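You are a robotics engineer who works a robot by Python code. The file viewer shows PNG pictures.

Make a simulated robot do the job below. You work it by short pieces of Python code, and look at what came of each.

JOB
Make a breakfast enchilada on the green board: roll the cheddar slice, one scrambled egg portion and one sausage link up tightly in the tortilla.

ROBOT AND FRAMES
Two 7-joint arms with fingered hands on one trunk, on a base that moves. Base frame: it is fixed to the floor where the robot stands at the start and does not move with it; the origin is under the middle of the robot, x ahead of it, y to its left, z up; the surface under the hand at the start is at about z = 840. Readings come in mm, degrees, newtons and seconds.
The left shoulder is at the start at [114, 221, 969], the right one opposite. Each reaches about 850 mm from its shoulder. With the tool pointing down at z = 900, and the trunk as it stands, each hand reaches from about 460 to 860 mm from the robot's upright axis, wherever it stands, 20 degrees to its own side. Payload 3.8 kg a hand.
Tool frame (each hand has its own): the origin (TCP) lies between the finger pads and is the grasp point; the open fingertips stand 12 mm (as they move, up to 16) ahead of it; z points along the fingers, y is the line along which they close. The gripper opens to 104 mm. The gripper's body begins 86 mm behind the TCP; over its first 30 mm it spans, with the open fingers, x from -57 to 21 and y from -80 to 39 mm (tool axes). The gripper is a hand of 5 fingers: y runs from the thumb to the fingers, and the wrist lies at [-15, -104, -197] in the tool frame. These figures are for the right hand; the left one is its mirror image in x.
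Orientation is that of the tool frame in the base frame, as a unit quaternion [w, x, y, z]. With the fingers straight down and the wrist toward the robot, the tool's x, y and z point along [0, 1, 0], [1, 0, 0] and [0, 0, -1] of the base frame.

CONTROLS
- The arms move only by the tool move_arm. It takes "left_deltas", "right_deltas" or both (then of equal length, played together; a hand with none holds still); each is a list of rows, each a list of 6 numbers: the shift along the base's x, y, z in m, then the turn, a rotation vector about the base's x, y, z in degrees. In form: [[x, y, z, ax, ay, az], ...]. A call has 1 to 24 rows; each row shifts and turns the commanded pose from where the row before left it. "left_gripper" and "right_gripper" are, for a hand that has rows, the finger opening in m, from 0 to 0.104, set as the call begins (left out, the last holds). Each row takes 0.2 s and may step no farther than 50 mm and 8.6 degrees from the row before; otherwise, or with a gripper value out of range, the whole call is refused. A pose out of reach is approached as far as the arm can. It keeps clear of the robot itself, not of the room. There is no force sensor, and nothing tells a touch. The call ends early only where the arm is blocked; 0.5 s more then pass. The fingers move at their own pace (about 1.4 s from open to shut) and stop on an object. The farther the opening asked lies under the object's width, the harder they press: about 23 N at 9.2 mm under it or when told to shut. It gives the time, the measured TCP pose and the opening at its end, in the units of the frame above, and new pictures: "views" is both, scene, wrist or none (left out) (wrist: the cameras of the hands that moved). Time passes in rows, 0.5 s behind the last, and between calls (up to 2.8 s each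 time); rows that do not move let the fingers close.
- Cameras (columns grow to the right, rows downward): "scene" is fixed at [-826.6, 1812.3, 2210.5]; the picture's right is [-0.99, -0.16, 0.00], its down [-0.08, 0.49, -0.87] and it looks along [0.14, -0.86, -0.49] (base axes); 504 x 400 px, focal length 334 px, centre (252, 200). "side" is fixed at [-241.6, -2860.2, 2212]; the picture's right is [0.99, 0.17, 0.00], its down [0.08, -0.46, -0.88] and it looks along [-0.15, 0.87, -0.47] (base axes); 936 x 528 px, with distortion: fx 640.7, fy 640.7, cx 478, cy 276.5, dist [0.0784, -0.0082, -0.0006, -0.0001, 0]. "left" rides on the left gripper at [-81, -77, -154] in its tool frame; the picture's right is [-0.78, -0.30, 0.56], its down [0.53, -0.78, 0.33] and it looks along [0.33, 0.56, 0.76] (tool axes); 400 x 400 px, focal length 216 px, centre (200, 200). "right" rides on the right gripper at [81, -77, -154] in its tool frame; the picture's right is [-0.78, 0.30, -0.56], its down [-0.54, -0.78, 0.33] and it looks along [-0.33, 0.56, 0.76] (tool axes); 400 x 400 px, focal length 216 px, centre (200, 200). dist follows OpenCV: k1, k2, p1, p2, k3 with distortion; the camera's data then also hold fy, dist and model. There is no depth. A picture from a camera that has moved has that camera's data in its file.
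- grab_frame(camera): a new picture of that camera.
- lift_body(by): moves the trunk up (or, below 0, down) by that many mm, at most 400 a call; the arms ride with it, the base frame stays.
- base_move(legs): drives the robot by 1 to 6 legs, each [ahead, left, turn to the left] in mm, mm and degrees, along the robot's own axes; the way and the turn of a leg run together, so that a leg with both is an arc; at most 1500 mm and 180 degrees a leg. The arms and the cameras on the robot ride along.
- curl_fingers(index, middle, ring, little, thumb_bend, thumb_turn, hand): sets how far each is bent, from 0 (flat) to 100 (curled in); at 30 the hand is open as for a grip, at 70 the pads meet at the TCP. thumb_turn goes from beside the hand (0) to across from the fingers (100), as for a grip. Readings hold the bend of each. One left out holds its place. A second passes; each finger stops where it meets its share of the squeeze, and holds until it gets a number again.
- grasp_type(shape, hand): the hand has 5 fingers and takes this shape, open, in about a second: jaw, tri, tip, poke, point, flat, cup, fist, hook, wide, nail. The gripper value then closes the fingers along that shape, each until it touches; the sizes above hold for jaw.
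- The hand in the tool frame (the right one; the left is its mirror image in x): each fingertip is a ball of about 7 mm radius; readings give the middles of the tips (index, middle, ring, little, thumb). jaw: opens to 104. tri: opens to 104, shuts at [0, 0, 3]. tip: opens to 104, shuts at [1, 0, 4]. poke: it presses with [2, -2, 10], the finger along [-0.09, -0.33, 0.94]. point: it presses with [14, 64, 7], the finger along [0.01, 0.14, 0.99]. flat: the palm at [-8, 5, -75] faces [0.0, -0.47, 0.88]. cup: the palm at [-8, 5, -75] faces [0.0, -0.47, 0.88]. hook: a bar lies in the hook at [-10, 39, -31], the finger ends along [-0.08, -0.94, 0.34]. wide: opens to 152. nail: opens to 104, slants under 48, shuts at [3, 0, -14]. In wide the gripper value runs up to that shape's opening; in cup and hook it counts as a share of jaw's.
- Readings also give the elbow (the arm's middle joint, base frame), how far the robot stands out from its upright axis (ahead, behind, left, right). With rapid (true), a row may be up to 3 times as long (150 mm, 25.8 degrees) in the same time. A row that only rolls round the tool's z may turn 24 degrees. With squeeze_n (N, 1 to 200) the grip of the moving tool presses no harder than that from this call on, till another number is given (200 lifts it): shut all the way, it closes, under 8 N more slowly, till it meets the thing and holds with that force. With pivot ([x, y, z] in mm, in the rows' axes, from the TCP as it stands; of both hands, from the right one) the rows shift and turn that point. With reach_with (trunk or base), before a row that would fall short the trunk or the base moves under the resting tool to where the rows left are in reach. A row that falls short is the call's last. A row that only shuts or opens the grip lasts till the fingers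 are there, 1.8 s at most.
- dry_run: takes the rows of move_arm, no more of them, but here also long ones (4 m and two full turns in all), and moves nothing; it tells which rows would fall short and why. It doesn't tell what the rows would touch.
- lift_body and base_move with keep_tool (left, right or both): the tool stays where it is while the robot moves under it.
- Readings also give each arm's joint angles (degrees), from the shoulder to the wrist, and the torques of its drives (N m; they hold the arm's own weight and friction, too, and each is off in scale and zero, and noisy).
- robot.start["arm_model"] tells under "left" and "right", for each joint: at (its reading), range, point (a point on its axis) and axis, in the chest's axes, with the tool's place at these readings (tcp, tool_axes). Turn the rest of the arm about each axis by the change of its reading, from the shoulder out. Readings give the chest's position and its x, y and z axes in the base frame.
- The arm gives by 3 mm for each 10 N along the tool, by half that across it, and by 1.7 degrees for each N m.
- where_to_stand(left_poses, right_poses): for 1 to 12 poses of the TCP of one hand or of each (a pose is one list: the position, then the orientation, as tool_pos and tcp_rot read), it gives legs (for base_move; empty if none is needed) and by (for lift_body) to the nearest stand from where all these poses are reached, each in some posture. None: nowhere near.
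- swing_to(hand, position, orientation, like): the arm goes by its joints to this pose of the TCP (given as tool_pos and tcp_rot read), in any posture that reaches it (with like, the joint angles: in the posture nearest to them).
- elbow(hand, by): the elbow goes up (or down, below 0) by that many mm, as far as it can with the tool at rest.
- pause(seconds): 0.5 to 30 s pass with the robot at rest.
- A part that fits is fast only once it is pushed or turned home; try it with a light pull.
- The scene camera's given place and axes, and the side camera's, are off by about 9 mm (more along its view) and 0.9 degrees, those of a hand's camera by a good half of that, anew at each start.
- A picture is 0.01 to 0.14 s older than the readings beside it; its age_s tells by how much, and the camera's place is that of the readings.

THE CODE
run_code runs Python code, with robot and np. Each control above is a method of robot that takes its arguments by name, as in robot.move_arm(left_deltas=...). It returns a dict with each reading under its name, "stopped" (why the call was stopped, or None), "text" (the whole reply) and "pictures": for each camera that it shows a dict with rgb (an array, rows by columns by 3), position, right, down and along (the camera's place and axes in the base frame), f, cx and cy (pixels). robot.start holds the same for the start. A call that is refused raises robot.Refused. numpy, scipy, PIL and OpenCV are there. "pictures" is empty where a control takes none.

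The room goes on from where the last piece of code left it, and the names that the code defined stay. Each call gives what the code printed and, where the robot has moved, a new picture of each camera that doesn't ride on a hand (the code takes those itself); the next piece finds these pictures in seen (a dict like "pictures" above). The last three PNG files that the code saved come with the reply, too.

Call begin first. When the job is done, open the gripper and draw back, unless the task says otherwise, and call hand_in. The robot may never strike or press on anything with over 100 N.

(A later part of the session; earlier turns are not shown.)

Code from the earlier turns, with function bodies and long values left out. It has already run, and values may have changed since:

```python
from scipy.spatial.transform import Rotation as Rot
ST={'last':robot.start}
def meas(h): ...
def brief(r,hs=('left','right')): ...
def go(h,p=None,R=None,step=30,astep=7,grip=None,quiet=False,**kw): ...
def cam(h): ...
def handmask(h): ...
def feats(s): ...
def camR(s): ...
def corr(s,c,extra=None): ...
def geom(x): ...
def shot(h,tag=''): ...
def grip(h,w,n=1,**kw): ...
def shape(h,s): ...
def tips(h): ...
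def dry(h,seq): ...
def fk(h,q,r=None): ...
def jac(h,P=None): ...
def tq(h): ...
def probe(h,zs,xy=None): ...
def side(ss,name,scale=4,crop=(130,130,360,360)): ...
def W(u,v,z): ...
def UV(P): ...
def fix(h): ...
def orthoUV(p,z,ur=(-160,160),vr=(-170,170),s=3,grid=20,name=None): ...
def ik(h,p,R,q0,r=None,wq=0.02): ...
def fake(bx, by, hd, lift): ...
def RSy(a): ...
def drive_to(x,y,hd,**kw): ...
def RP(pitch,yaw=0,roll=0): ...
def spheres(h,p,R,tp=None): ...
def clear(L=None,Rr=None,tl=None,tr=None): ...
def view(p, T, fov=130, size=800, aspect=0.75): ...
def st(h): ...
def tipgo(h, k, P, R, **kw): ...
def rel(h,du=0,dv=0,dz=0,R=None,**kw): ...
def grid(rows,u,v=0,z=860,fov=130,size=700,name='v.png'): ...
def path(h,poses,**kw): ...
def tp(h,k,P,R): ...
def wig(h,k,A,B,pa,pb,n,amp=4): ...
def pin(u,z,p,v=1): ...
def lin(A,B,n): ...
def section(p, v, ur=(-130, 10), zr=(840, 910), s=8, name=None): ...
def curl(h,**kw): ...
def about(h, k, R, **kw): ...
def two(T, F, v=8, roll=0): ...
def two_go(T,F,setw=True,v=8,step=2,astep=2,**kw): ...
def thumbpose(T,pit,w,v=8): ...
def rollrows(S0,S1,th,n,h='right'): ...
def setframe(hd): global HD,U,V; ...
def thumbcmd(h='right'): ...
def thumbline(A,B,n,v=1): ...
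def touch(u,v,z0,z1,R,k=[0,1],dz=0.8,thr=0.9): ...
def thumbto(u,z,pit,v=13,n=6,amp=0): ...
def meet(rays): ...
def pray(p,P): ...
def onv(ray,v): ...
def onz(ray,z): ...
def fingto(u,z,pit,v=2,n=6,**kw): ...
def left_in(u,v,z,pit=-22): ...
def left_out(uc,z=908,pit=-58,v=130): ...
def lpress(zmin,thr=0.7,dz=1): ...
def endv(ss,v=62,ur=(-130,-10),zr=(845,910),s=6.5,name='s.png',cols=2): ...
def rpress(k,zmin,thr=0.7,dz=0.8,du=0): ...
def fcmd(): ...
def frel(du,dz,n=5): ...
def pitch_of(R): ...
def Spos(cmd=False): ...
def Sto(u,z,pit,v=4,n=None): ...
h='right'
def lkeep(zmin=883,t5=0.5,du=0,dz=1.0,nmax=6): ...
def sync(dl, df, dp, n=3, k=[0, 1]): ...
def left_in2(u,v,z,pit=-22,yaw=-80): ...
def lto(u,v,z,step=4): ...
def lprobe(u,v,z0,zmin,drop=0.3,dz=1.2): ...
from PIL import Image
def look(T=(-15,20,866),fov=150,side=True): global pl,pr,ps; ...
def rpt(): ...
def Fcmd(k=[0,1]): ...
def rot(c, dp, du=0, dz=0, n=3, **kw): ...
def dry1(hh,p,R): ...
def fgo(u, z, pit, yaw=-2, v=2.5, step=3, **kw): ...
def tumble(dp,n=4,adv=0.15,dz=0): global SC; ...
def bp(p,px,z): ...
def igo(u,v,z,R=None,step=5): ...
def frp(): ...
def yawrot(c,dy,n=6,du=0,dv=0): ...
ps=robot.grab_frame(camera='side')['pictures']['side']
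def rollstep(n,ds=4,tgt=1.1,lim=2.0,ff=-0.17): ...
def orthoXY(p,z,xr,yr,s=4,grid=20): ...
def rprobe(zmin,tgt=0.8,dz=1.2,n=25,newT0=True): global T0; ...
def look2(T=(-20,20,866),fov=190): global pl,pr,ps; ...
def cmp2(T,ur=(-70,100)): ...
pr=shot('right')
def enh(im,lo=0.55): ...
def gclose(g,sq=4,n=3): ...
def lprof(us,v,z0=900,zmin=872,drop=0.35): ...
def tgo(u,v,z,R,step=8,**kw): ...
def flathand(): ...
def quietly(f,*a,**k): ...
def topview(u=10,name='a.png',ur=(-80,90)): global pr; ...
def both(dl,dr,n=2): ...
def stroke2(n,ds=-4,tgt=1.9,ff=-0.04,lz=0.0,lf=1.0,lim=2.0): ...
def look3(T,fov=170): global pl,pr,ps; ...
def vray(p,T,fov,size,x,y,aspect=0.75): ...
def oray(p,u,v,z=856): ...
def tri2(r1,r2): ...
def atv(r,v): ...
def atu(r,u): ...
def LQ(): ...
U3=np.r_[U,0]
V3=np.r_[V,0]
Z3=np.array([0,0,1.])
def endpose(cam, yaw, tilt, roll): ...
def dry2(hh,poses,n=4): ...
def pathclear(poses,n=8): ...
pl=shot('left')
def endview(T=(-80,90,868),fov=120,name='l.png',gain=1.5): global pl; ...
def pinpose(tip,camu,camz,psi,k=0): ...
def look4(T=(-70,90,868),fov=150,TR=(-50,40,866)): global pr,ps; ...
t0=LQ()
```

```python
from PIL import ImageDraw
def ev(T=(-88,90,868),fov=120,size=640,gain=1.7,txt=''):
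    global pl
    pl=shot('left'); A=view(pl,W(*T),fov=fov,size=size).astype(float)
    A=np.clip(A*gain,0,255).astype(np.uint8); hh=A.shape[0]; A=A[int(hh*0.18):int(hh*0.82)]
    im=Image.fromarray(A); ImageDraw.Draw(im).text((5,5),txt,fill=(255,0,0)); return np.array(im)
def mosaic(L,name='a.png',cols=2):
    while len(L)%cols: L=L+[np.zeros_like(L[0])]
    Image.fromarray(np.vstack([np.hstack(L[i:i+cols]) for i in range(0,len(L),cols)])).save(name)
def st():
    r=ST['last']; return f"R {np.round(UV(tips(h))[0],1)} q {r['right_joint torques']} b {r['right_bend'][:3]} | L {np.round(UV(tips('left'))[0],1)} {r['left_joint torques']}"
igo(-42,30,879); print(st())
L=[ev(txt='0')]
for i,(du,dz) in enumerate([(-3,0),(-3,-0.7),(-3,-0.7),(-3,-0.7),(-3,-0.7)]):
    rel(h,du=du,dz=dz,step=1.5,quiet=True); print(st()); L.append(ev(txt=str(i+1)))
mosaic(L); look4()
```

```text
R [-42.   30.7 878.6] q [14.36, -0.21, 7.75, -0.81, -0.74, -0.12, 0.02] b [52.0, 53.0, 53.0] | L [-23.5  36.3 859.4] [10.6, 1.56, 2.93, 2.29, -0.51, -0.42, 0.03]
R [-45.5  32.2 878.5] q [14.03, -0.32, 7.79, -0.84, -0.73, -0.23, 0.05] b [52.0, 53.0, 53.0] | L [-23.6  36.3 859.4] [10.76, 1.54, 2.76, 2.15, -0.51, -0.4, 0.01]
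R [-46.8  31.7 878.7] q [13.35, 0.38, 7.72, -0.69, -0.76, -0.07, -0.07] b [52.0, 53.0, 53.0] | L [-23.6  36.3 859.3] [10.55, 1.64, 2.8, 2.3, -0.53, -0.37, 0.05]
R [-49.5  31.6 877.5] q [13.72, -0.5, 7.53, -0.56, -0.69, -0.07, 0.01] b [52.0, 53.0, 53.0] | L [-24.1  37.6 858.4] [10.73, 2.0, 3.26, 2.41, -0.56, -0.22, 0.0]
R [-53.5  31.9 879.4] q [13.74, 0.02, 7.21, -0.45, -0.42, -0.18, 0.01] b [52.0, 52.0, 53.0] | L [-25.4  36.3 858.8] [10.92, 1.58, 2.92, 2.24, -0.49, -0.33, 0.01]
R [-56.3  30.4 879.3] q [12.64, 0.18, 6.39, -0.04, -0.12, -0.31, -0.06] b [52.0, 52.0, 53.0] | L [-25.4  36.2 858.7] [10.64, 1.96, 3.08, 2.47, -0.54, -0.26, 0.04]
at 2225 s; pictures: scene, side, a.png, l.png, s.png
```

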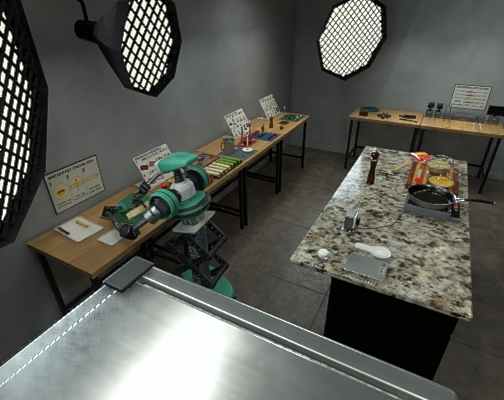

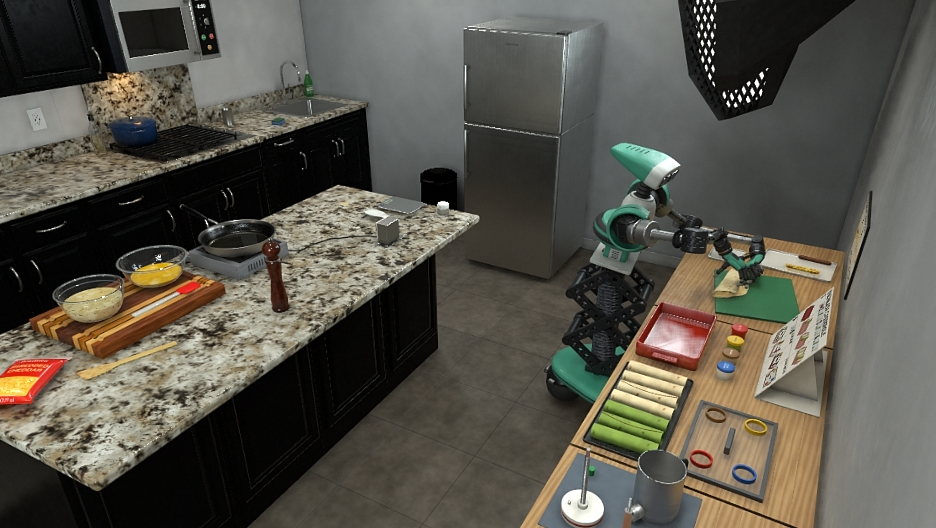

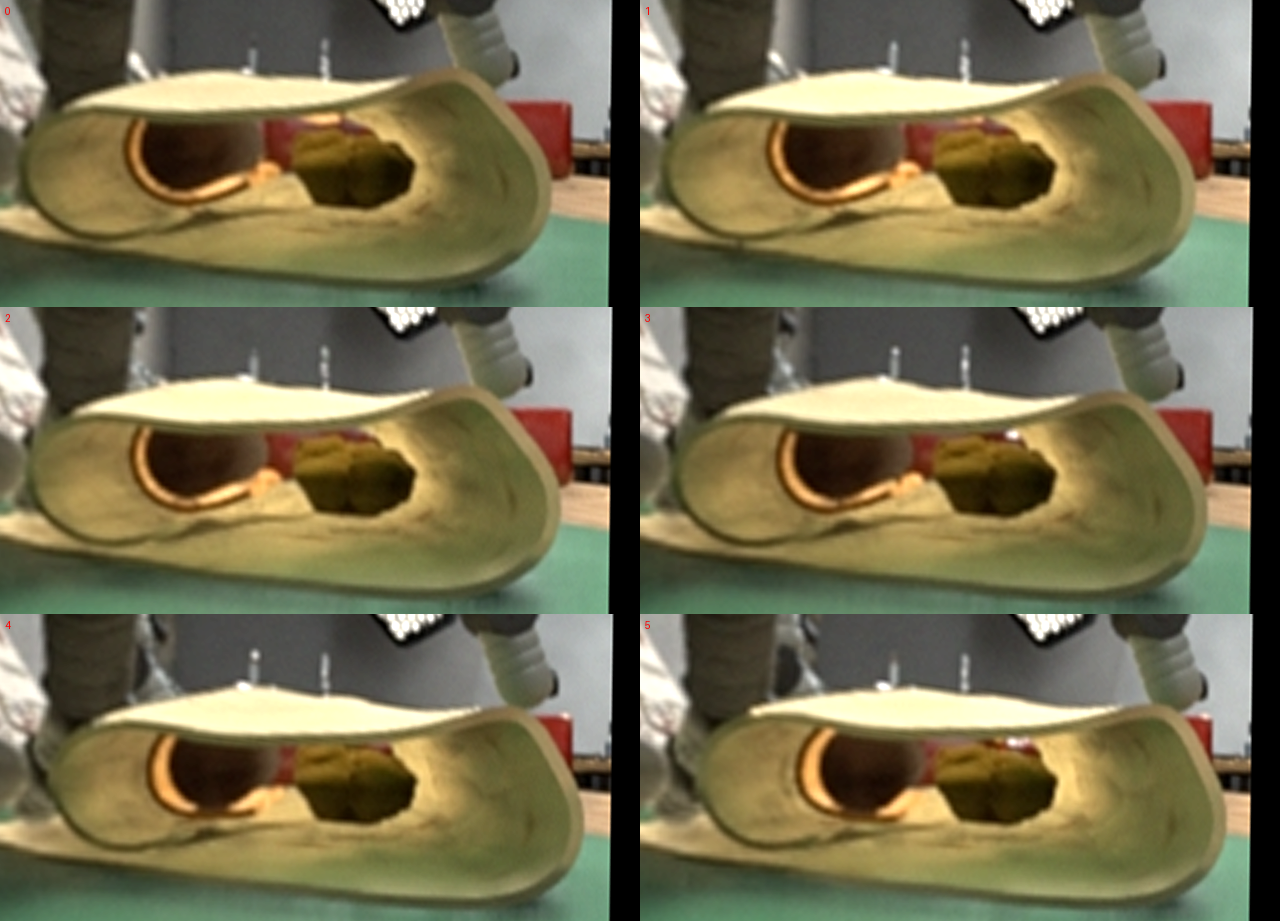

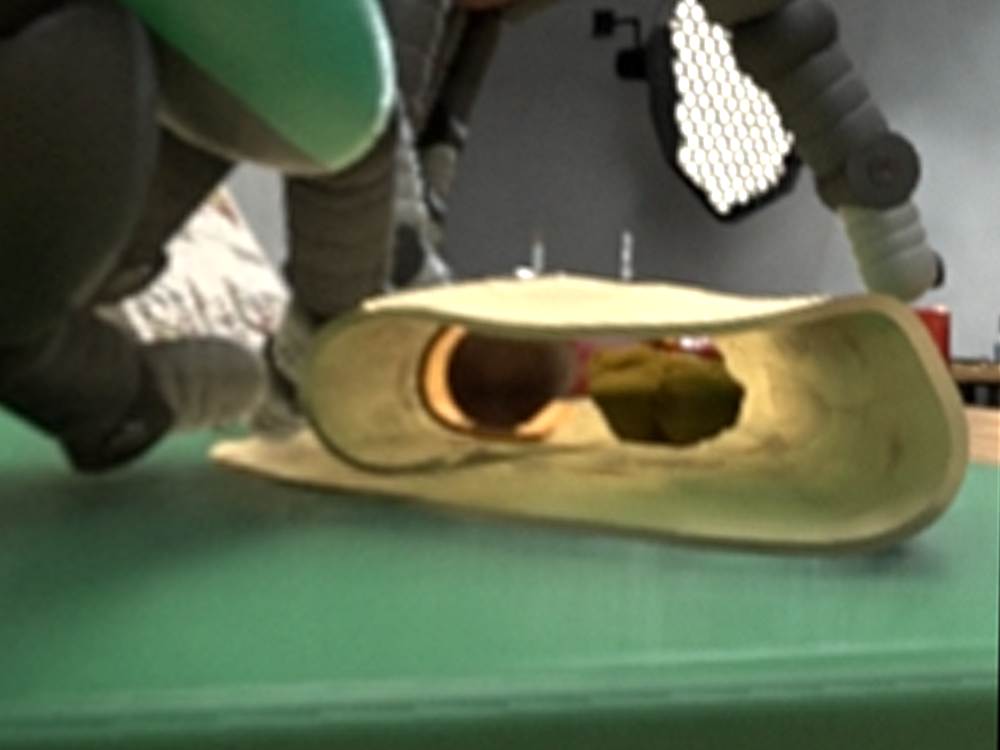

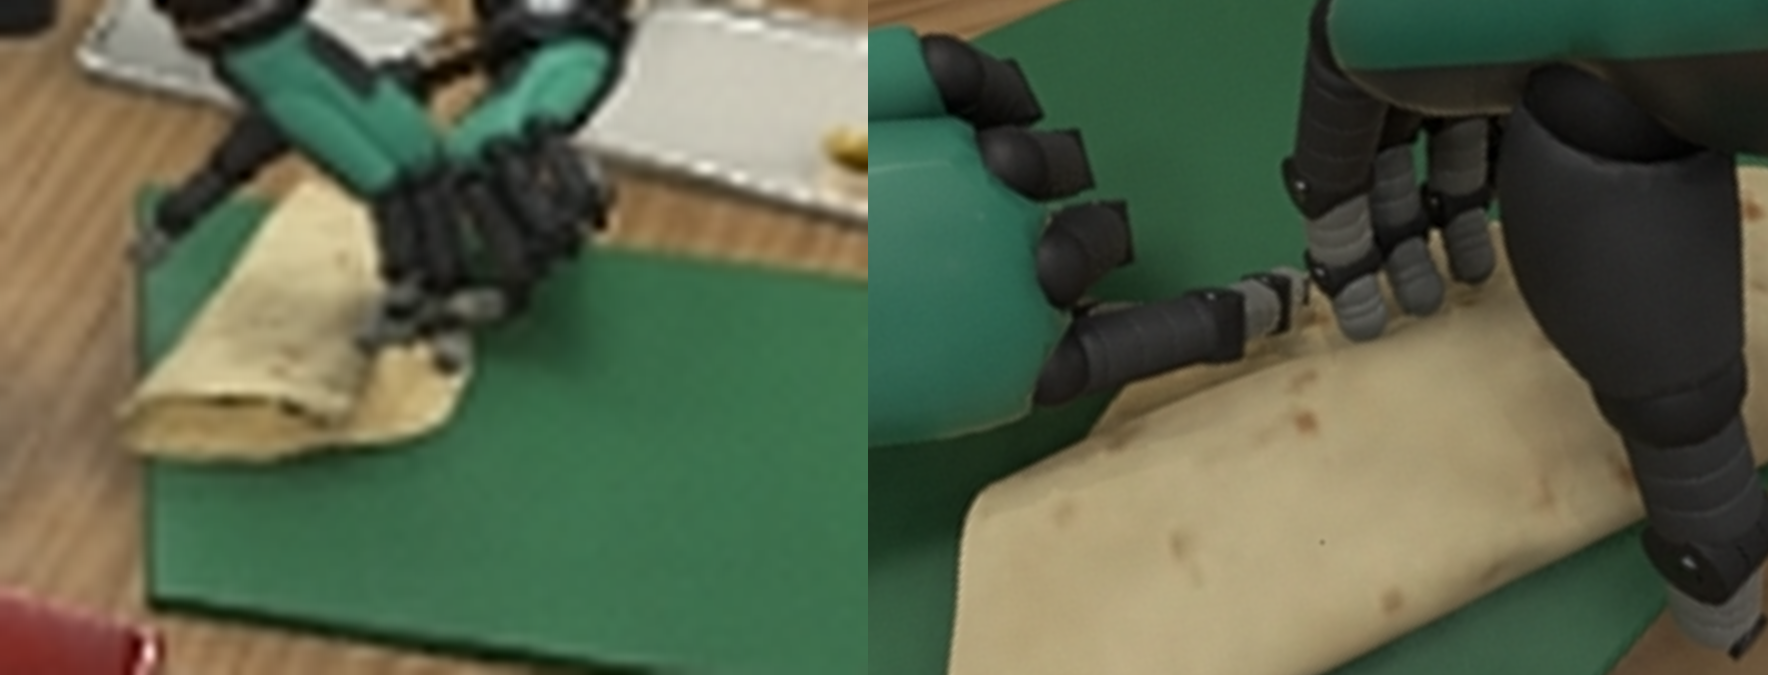

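```python
L=[ev(txt='0')]
print(np.round(Fcmd(0),1))
for i,(du,dz) in enumerate([(2.5,-1.5),(1,-3),(0,-3),(-2,-1.5),(-3,-0.5)]):
    rel(h,du=du,dz=dz,step=1.5,quiet=True); print(st()); L.append(ev(txt=str(i+1)))
mosaic(L); look4()
```

```text
[-56.8  34.5 878.7]
R [-53.3  30.8 876.5] q [12.57, -0.62, 6.48, -0.42, -0.13, -0.12, -0.04] b [52.0, 52.0, 53.0] | L [-25.5  36.2 858.7] [10.93, 2.25, 3.11, 2.44, -0.44, -0.4, 0.0]
R [-51.7  33.1 874.8] q [12.42, -0.85, 7.03, -0.3, -0.1, 0.03, -0.06] b [51.0, 52.0, 53.0] | L [-24.8  36.8 860.1] [10.49, 2.45, 3.02, 2.27, -0.67, -0.26, 0.05]
R [-53.8  33.3 870.2] q [13.11, -0.75, 7.42, -0.38, -0.4, -0.07, -0.03] b [51.0, 52.0, 53.0] | L [-24.5  36.9 859.3] [10.76, 1.55, 2.81, 1.78, -0.66, -0.35, -0.02]
R [-55.8  32.  868.7] q [12.49, 0.19, 6.92, 0.04, -0.31, -0.19, -0.01] b [51.0, 52.0, 53.0] | L [-24.2  37.4 859.5] [10.88, 1.86, 3.1, 2.11, -0.58, -0.23, 0.0]
R [-57.2  31.6 868. ] q [12.32, -0.36, 6.7, 0.21, -0.06, -0.18, -0.01] b [51.0, 52.0, 53.0] | L [-23.8  36.3 859.7] [10.8, 2.17, 3.25, 2.35, -0.56, -0.15, 0.06]
at 2230 s; pictures: scene, side, a.png, l.png, s.png
```

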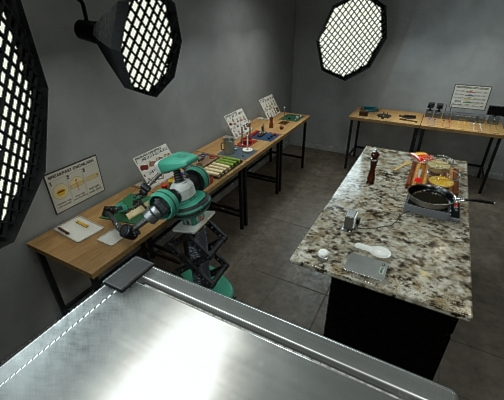

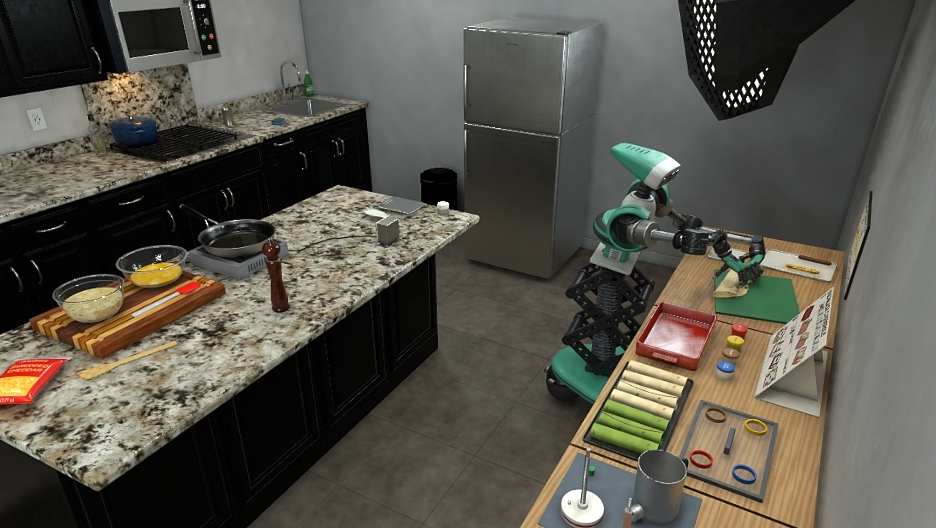

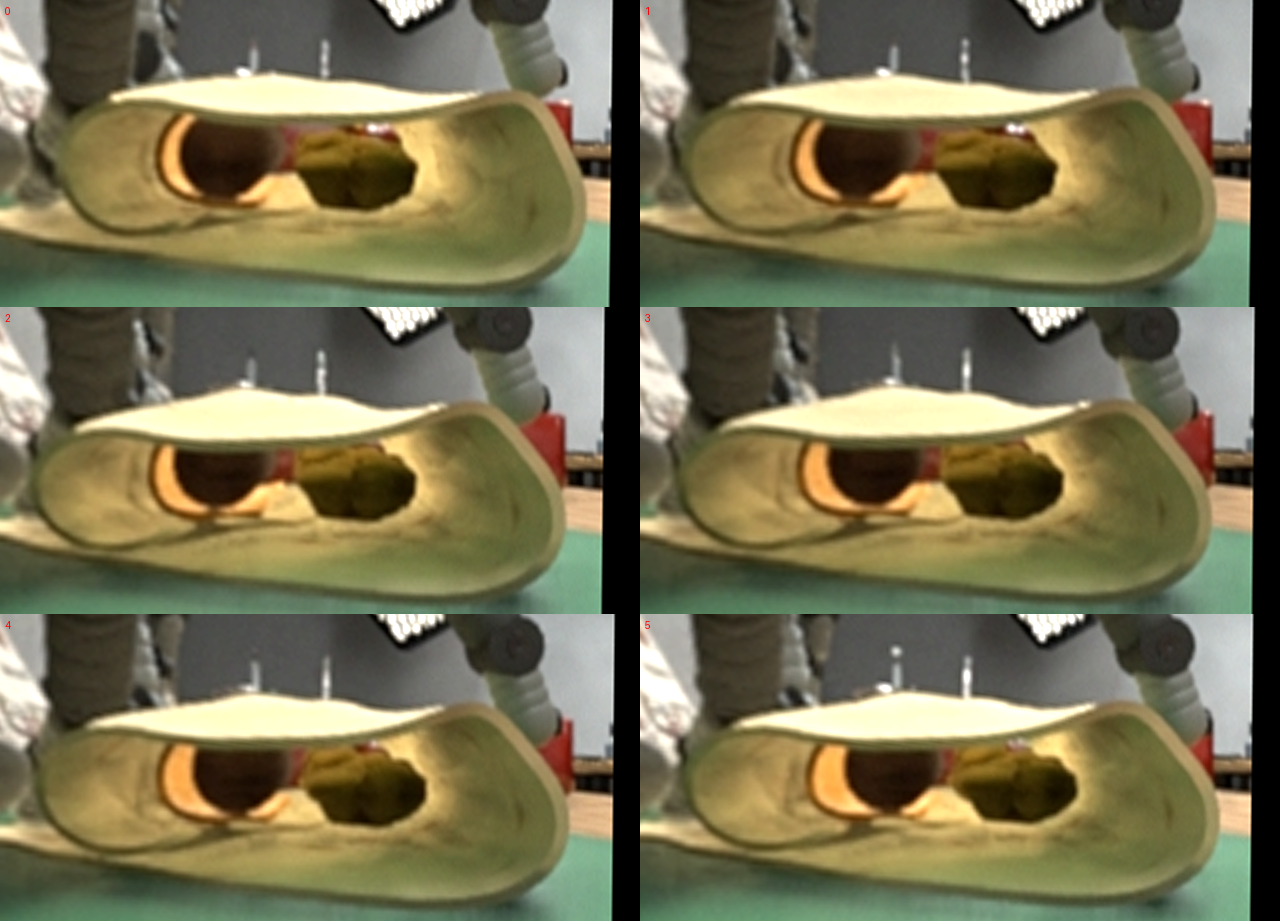

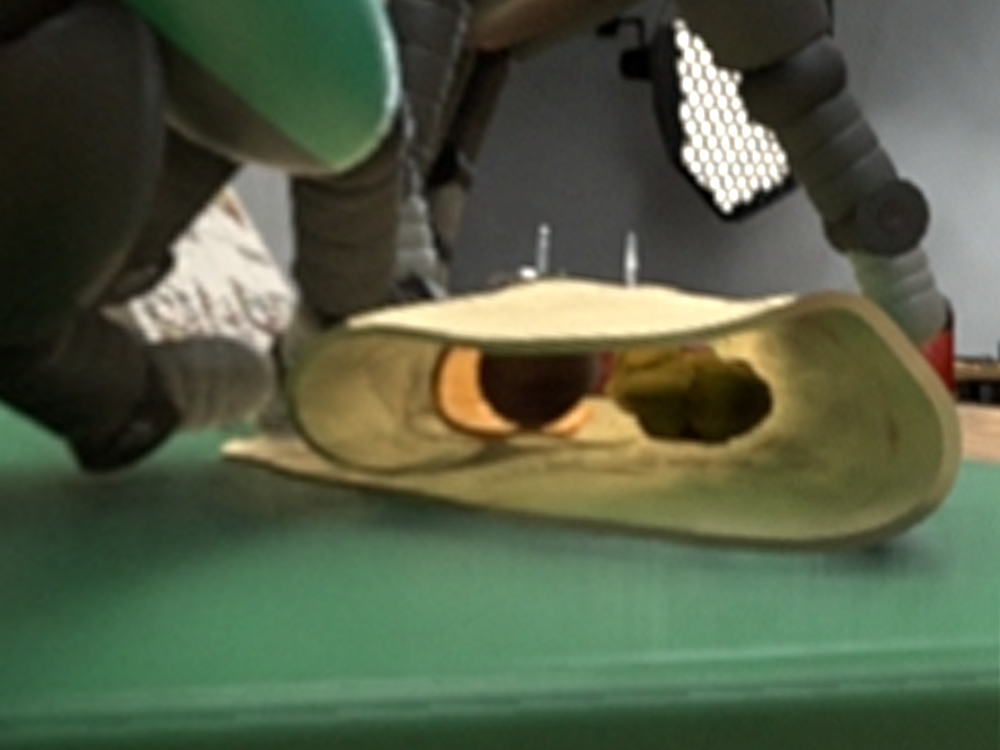

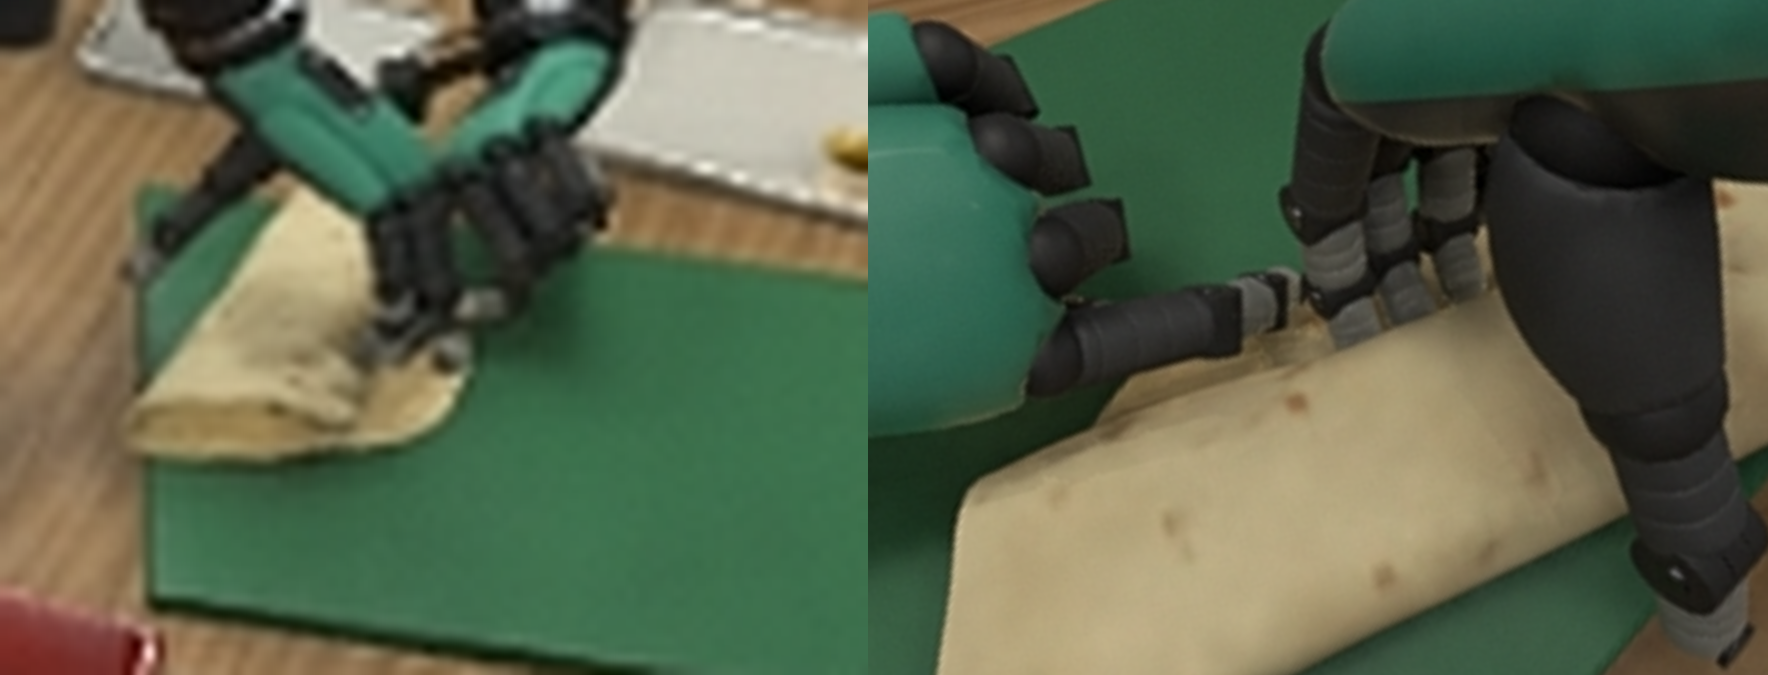

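```python
L=[ev(T=(-95,90,868),txt='0')]
for i,(du,dz) in enumerate([(-3,0),(-3,0),(-3,0)]):
    rel(h,du=du,dz=dz,step=1.5,quiet=True); print(st()); L.append(ev(T=(-95,90,868),txt=str(i+1)))
mosaic(L); look4(TR=(-70,20,866))
```

```text
R [-59.2  30.4 867. ] q [12.04, -0.96, 6.41, 0.51, -0.03, -0.1, -0.01] b [51.0, 52.0, 53.0] | L [-23.4  37.4 859.7] [11.09, 1.72, 3.18, 2.05, -0.55, -0.26, 0.01]
R [-61.4  31.5 865.9] q [12.84, -0.4, 6.98, 0.33, -0.04, -0.07, -0.04] b [51.0, 52.0, 53.0] | L [-23.9  38.  860. ] [11.13, 1.47, 3.02, 1.86, -0.51, -0.21, -0.03]
R [-63.5  31.6 866.9] q [12.54, -0.8, 7.13, 0.43, -0.1, -0.08, -0.01] b [51.0, 52.0, 53.0] | L [-23.8  37.6 859.9] [10.75, 1.51, 3.2, 2.33, -0.73, 0.02, 0.03]
at 2232 s; pictures: scene, side, a.png, l.png, s.png
```

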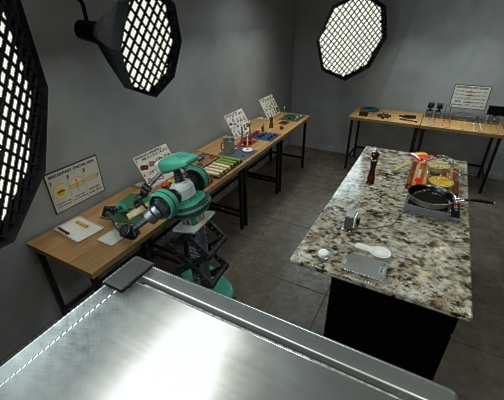

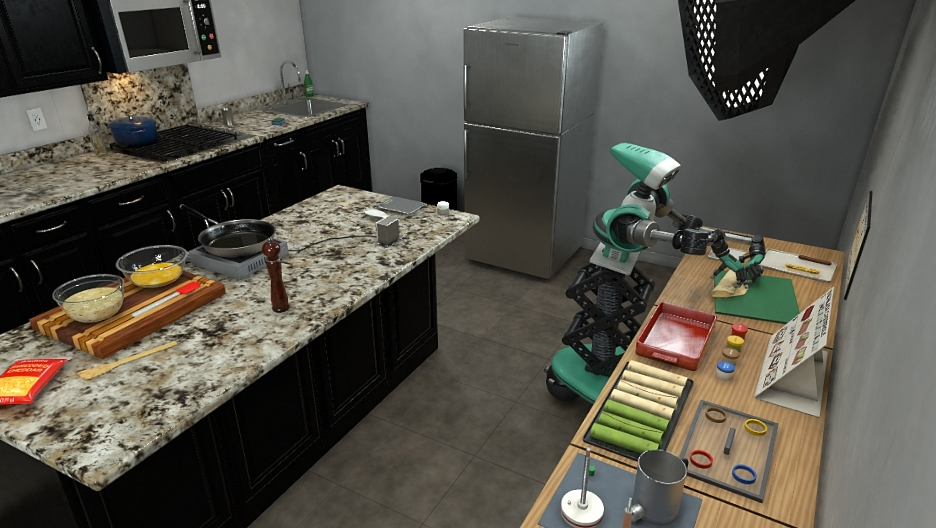

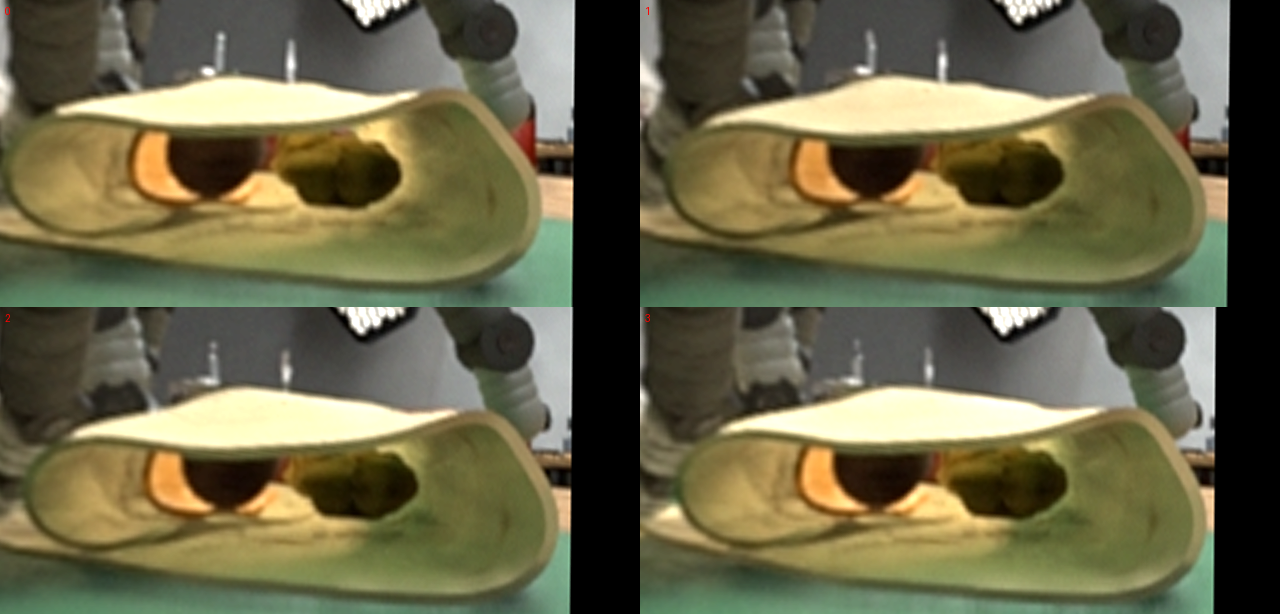

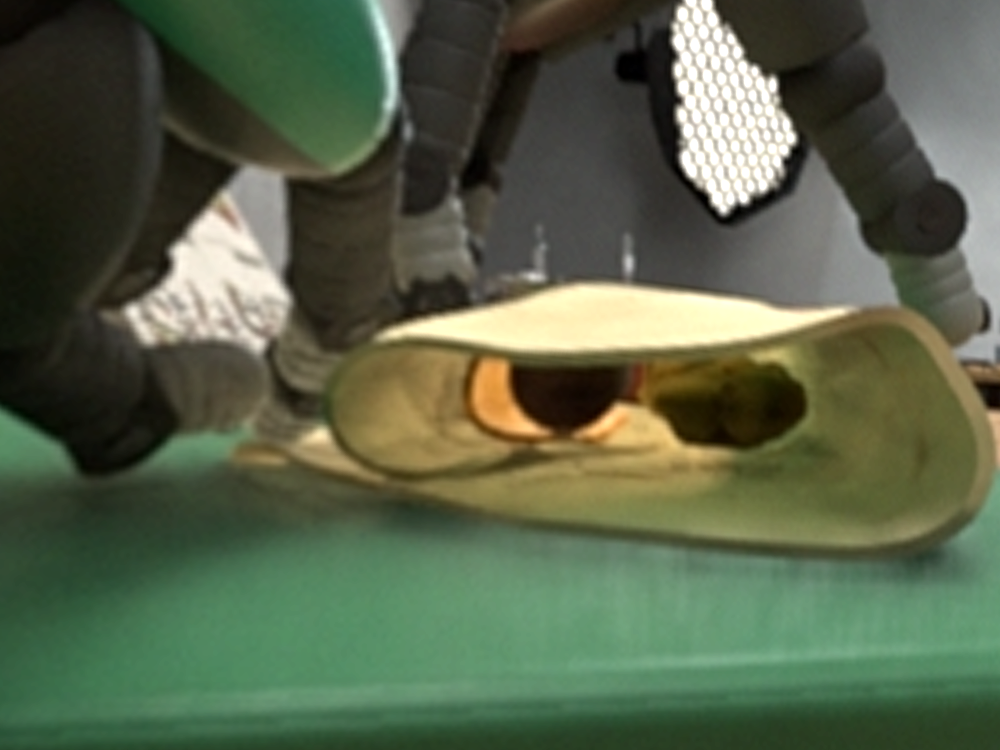

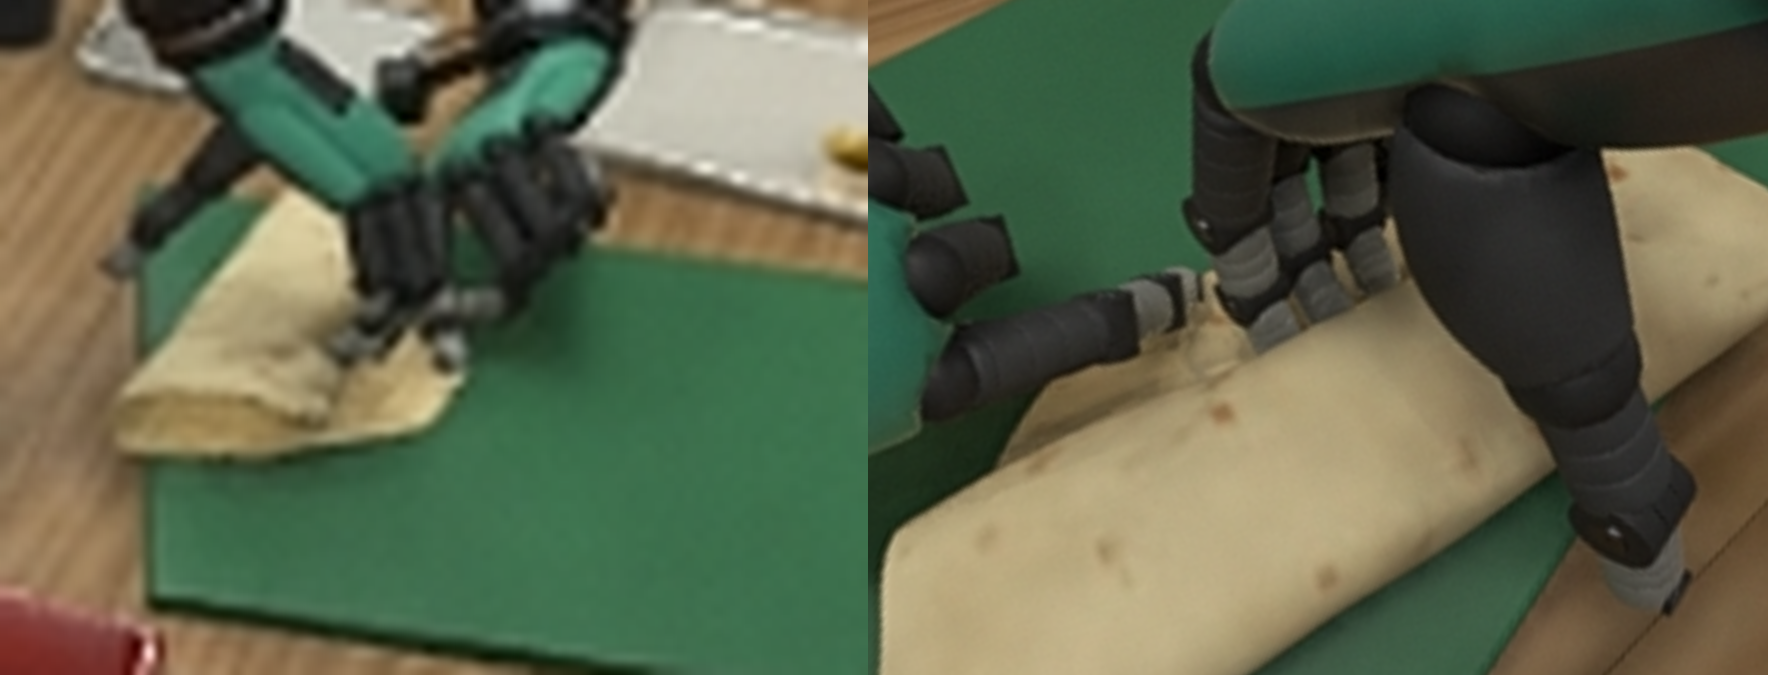

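```python
def jac(hh,r=None,P=None):
    r=r or ST['last']; M=robot.start['arm_model'][hh]; q=np.array(r[hh+'_joint angles'])-np.array(M['at'])
    pts=np.array(M['point'],float); ax=np.array(M['axis'],float); tcp=np.array(M['tcp'],float)
    for i in range(7):
        Q=Rot.from_rotvec(ax[i]/np.linalg.norm(ax[i])*np.radians(q[i]))
        pts[i+1:]=pts[i]+Q.apply(pts[i+1:]-pts[i]) if i<6 else pts[i+1:]
        if i<6: ax[i+1:]=Q.apply(ax[i+1:])
        tcp=pts[i]+Q.apply(tcp-pts[i])
    ck=[k for k in r if 'chest' in k]
    return pts,ax,tcp,ck
print(jac(h)[2:], {k:ST['last'][k] for k in jac(h)[3]})
orthoUV(pr,866,ur=(-160,10),vr=(-130,170),s=3.6,name='a.png'); print(UV(pr['position']))
```

```text
(array([ 496.77860469,  -20.25330887, -182.94636182]), ['chest position', 'chest axes']) {'chest position': [-25.7, -98.1, 1134.4], 'chest axes': [[0.961, -0.225, -0.1609], [0.228, 0.9737, 0.0], [0.1567, -0.0367, 0.987]]}
[-171.38486933  106.87964971 1031.91516784]
at 2232 s; pictures: a.png
```

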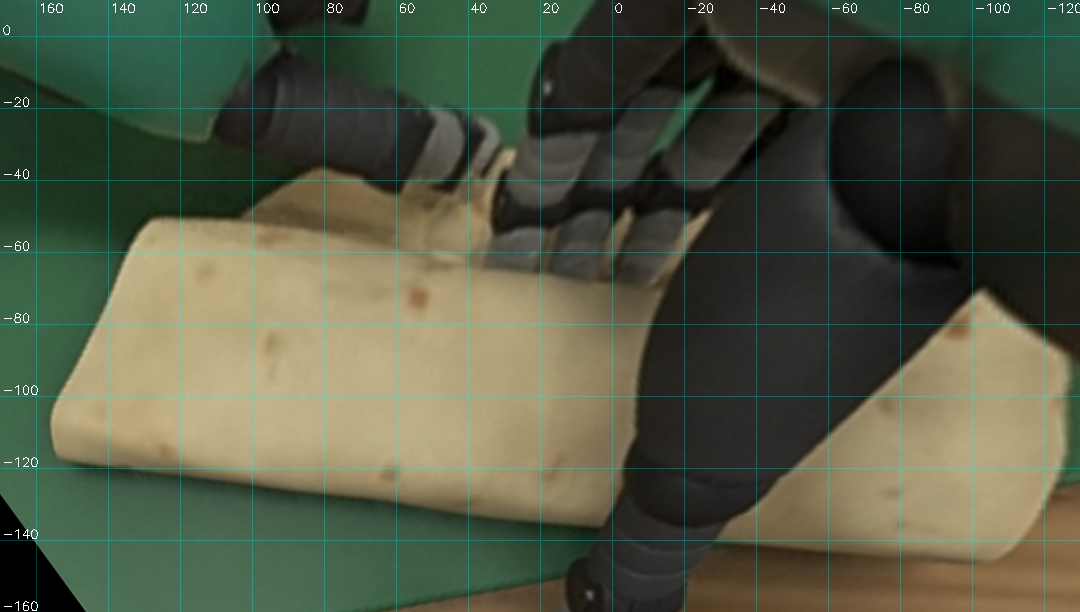

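```python
def Jm(hh,P):
    r=ST['last']; pts,ax,tcp,_=jac(hh); C=np.array(r['chest position']); A=np.array(r['chest axes'])
    pw=C+pts@A; aw=ax@A
    err=C+tcp@A-meas(hh)[0]
    J=np.array([np.cross(aw[i],(P-pw[i])/1000) for i in range(7)])
    return J@np.c_[U3,V3,Z3],err
def force(hh,q0,q=None,k=1):
    J,err=Jm(hh,tips(hh)[k]); q=np.array(ST['last'][hh+'_joint torques'] if q is None else q)
    w=1/np.array([0.5,0.5,0.3,0.25,0.08,0.1,0.05])
    F=np.linalg.lstsq(J*w[:,None],(q-np.array(q0))*w,rcond=None)[0]; return np.round(F,1)
J,err=Jm(h,tips(h)[1]); print(np.round(J,3),err)
Q0=[14.1,-0.2,7.75,-0.8,-0.74,-0.14,0.02]
for q in ([12.64, 0.18, 6.39, -0.04, -0.12, -0.31, -0.06],[13.11, -0.75, 7.42, -0.38, -0.4, -0.07, -0.03],[12.32, -0.36, 6.7, 0.21, -0.06, -0.18, -0.01],[12.04, -0.96, 6.41, 0.51, -0.03, -0.1, -0.01],[12.54, -0.8, 7.13, 0.43, -0.1, -0.08, -0.01]): print(force(h,Q0,q))
J,err=Jm('left',tips('left')[0]); print(np.round(J,3),err)
QL0=[14.0,0.5,5.95,4.15,1.03,0.23,0.18]
for q in ([10.6, 1.56, 2.93, 2.29, -0.51, -0.42, 0.03],[10.75, 1.51, 3.2, 2.33, -0.73, 0.02, 0.03]): print(force('left',QL0,q,k=0))
```

```text
[[ 0.26   0.022  0.452]
 [ 0.217 -0.375  0.037]
 [ 0.067  0.309  0.379]
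 [-0.394  0.137 -0.062]
 [-0.198 -0.034 -0.12 ]
 [-0.036  0.24  -0.016]
 [ 0.004  0.013  0.003]] [-0.58121022 -1.28170142  0.80026339]
[-1.7 -1.2 -2.2]
[-1.1  0.1 -1.1]
[-2.2 -0.6 -2. ]
[-2.3 -0.2 -2.6]
[-2.7 -0.2 -1.1]
[[ 0.267  0.023  0.495]
 [ 0.118  0.549 -0.168]
 [ 0.261  0.171  0.377]
 [-0.17  -0.243  0.274]
 [-0.066 -0.104  0.215]
 [ 0.25  -0.023  0.064]
 [-0.014 -0.012  0.025]] [-1.19682469 -1.10085908 -0.74286728]
[-0.7 -0.1 -7.3]
[ 1.1 -0.8 -7.8]
at 2232 s; pictures: none, as the robot has not moved
```

```python
def st():
    r=ST['last']; return f"R {np.round(UV(tips(h))[0],1)} F {force(h,Q0)} b {r['right_bend'][:3]} | L {np.round(UV(tips('left'))[0],1)} F {force('left',QL0,k=0)}"
TE=(-100,90,868)
L=[ev(T=TE,txt='0')]
for i,(du,dz) in enumerate([(-2.5,1.0),(-2.5,0.7),(-2.5,0.5)]):
    rel(h,du=du,dz=dz,step=1.5,quiet=True); print(st()); L.append(ev(T=TE,txt=str(i+1)))
mosaic(L)
def tops(name='t.png',ur=(-160,10),prev=True):
    global pr
    A0=orthoUV(pr,866,ur=ur,vr=(-130,170),s=3.2); pr=shot('right'); A1=orthoUV(pr,866,ur=ur,vr=(-130,170),s=3.2)
    Image.fromarray(np.vstack([A0,A1]) if prev else A1).save(name)
def sideim(name='s.png'):
    global ps
    ps=robot.grab_frame(camera='side')['pictures']['side']
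    Image.fromarray(ps['rgb'][262:312,700:770]).resize((840,600),Image.LANCZOS).save(name)
tops(); sideim()
```

```text
R [-67.9  33.1 868.5] F [-3.1  0.2 -0.8] b [51.0, 52.0, 53.0] | L [-23.6  38.6 859.7] F [ 0.6  0.1 -7.6]
R [-69.5  31.6 868.2] F [-2.7 -0.3 -1.7] b [50.0, 52.0, 53.0] | L [-24.4  36.9 860.5] F [ 0.8 -0.2 -7.4]
R [-70.7  30.9 869.9] F [-3.5 -0.2 -1.7] b [50.0, 52.0, 53.0] | L [-24.4  36.9 860.5] F [ 0.5  0.1 -7.2]
at 2235 s; pictures: scene, side, a.png, t.png, s.png
```

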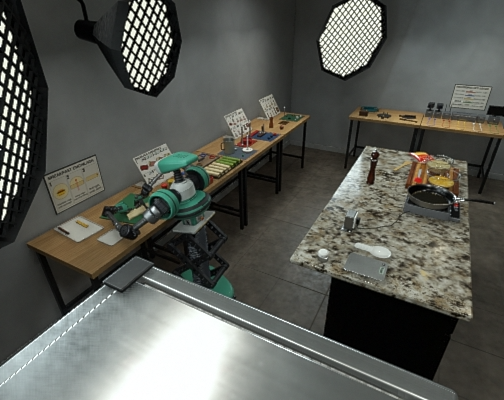

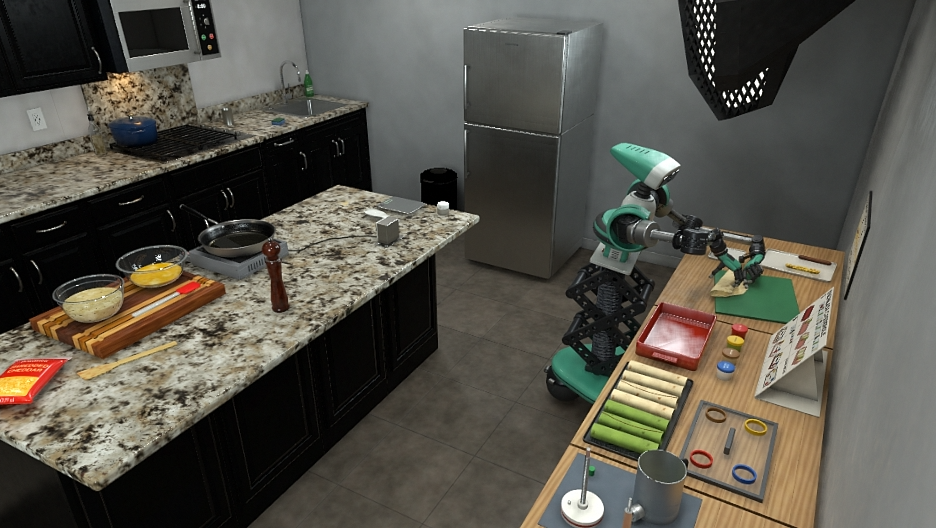

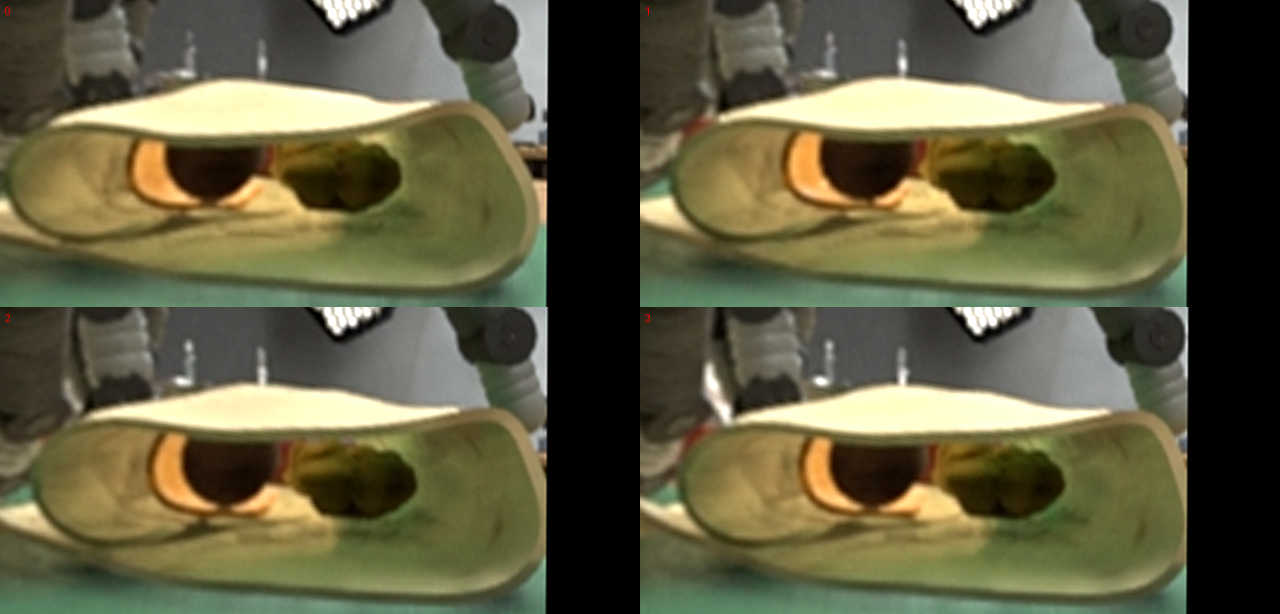

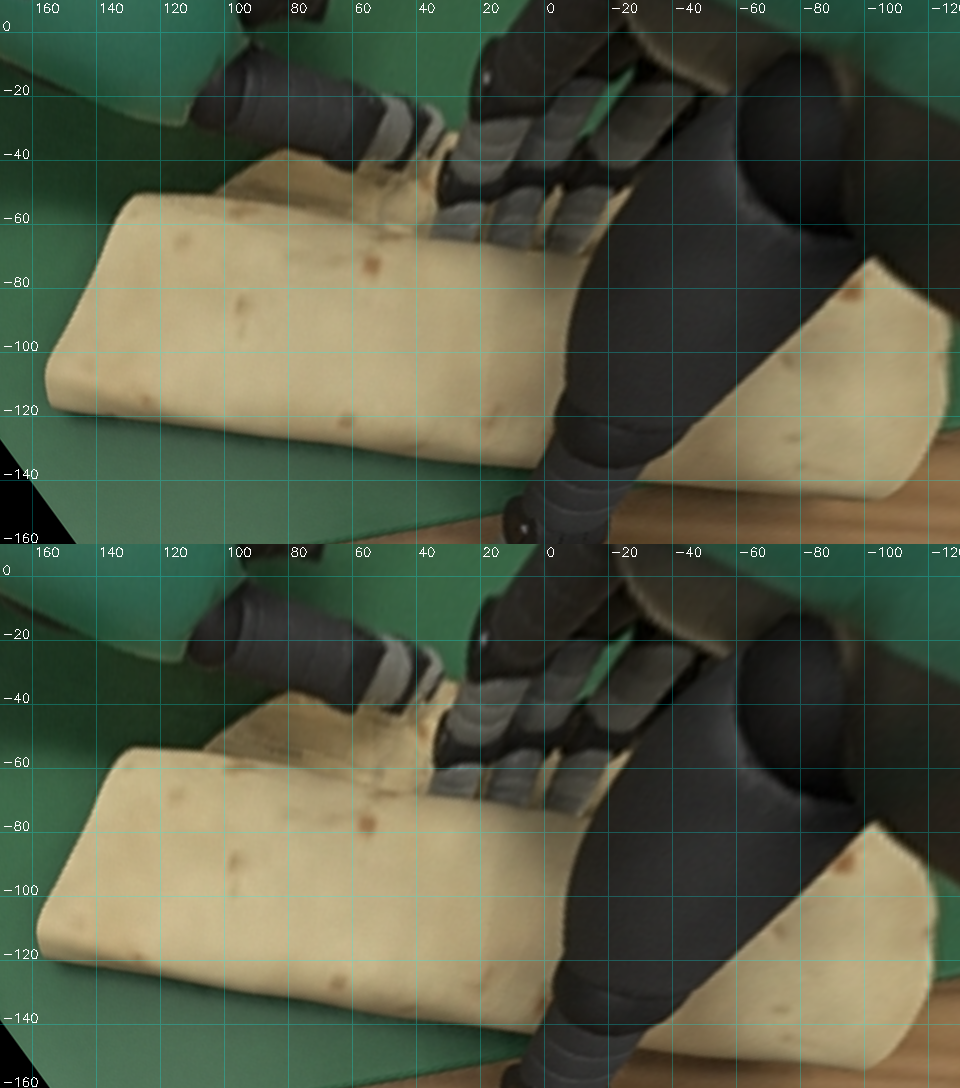

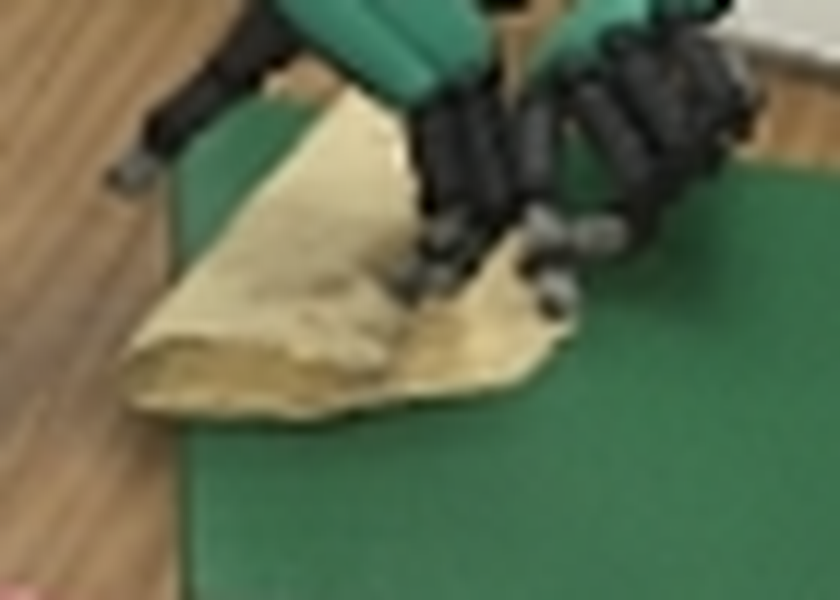

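```python
L=[ev(T=(-90,90,868),txt='0')]
for i,(du,dz) in enumerate([(4,0.5),(5,0),(6,0)]):
    rel(h,du=du,dz=dz,step=1.5,quiet=True); print(st()); L.append(ev(T=(-90,90,868),txt=str(i+1)))
mosaic(L); tops(); sideim()
```

```text
R [-68.9  30.1 869.5] F [-2.   0.2 -0.5] b [51.0, 52.0, 53.0] | L [-24.8  37.2 860.9] F [ 0.4 -0.1 -7.5]
R [-66.1  31.9 870.7] F [-0.9  0.1  0.2] b [52.0, 52.0, 53.0] | L [-23.6  38.9 859.6] F [ 0.9  0.  -7.5]
R [-59.6  32.6 870.3] F [ 0.  -0.  -0.4] b [52.0, 52.0, 53.0] | L [-24.3  38.1 858.8] F [ 0.6  0.3 -7.1]
at 2238 s; pictures: scene, side, a.png, t.png, s.png
```

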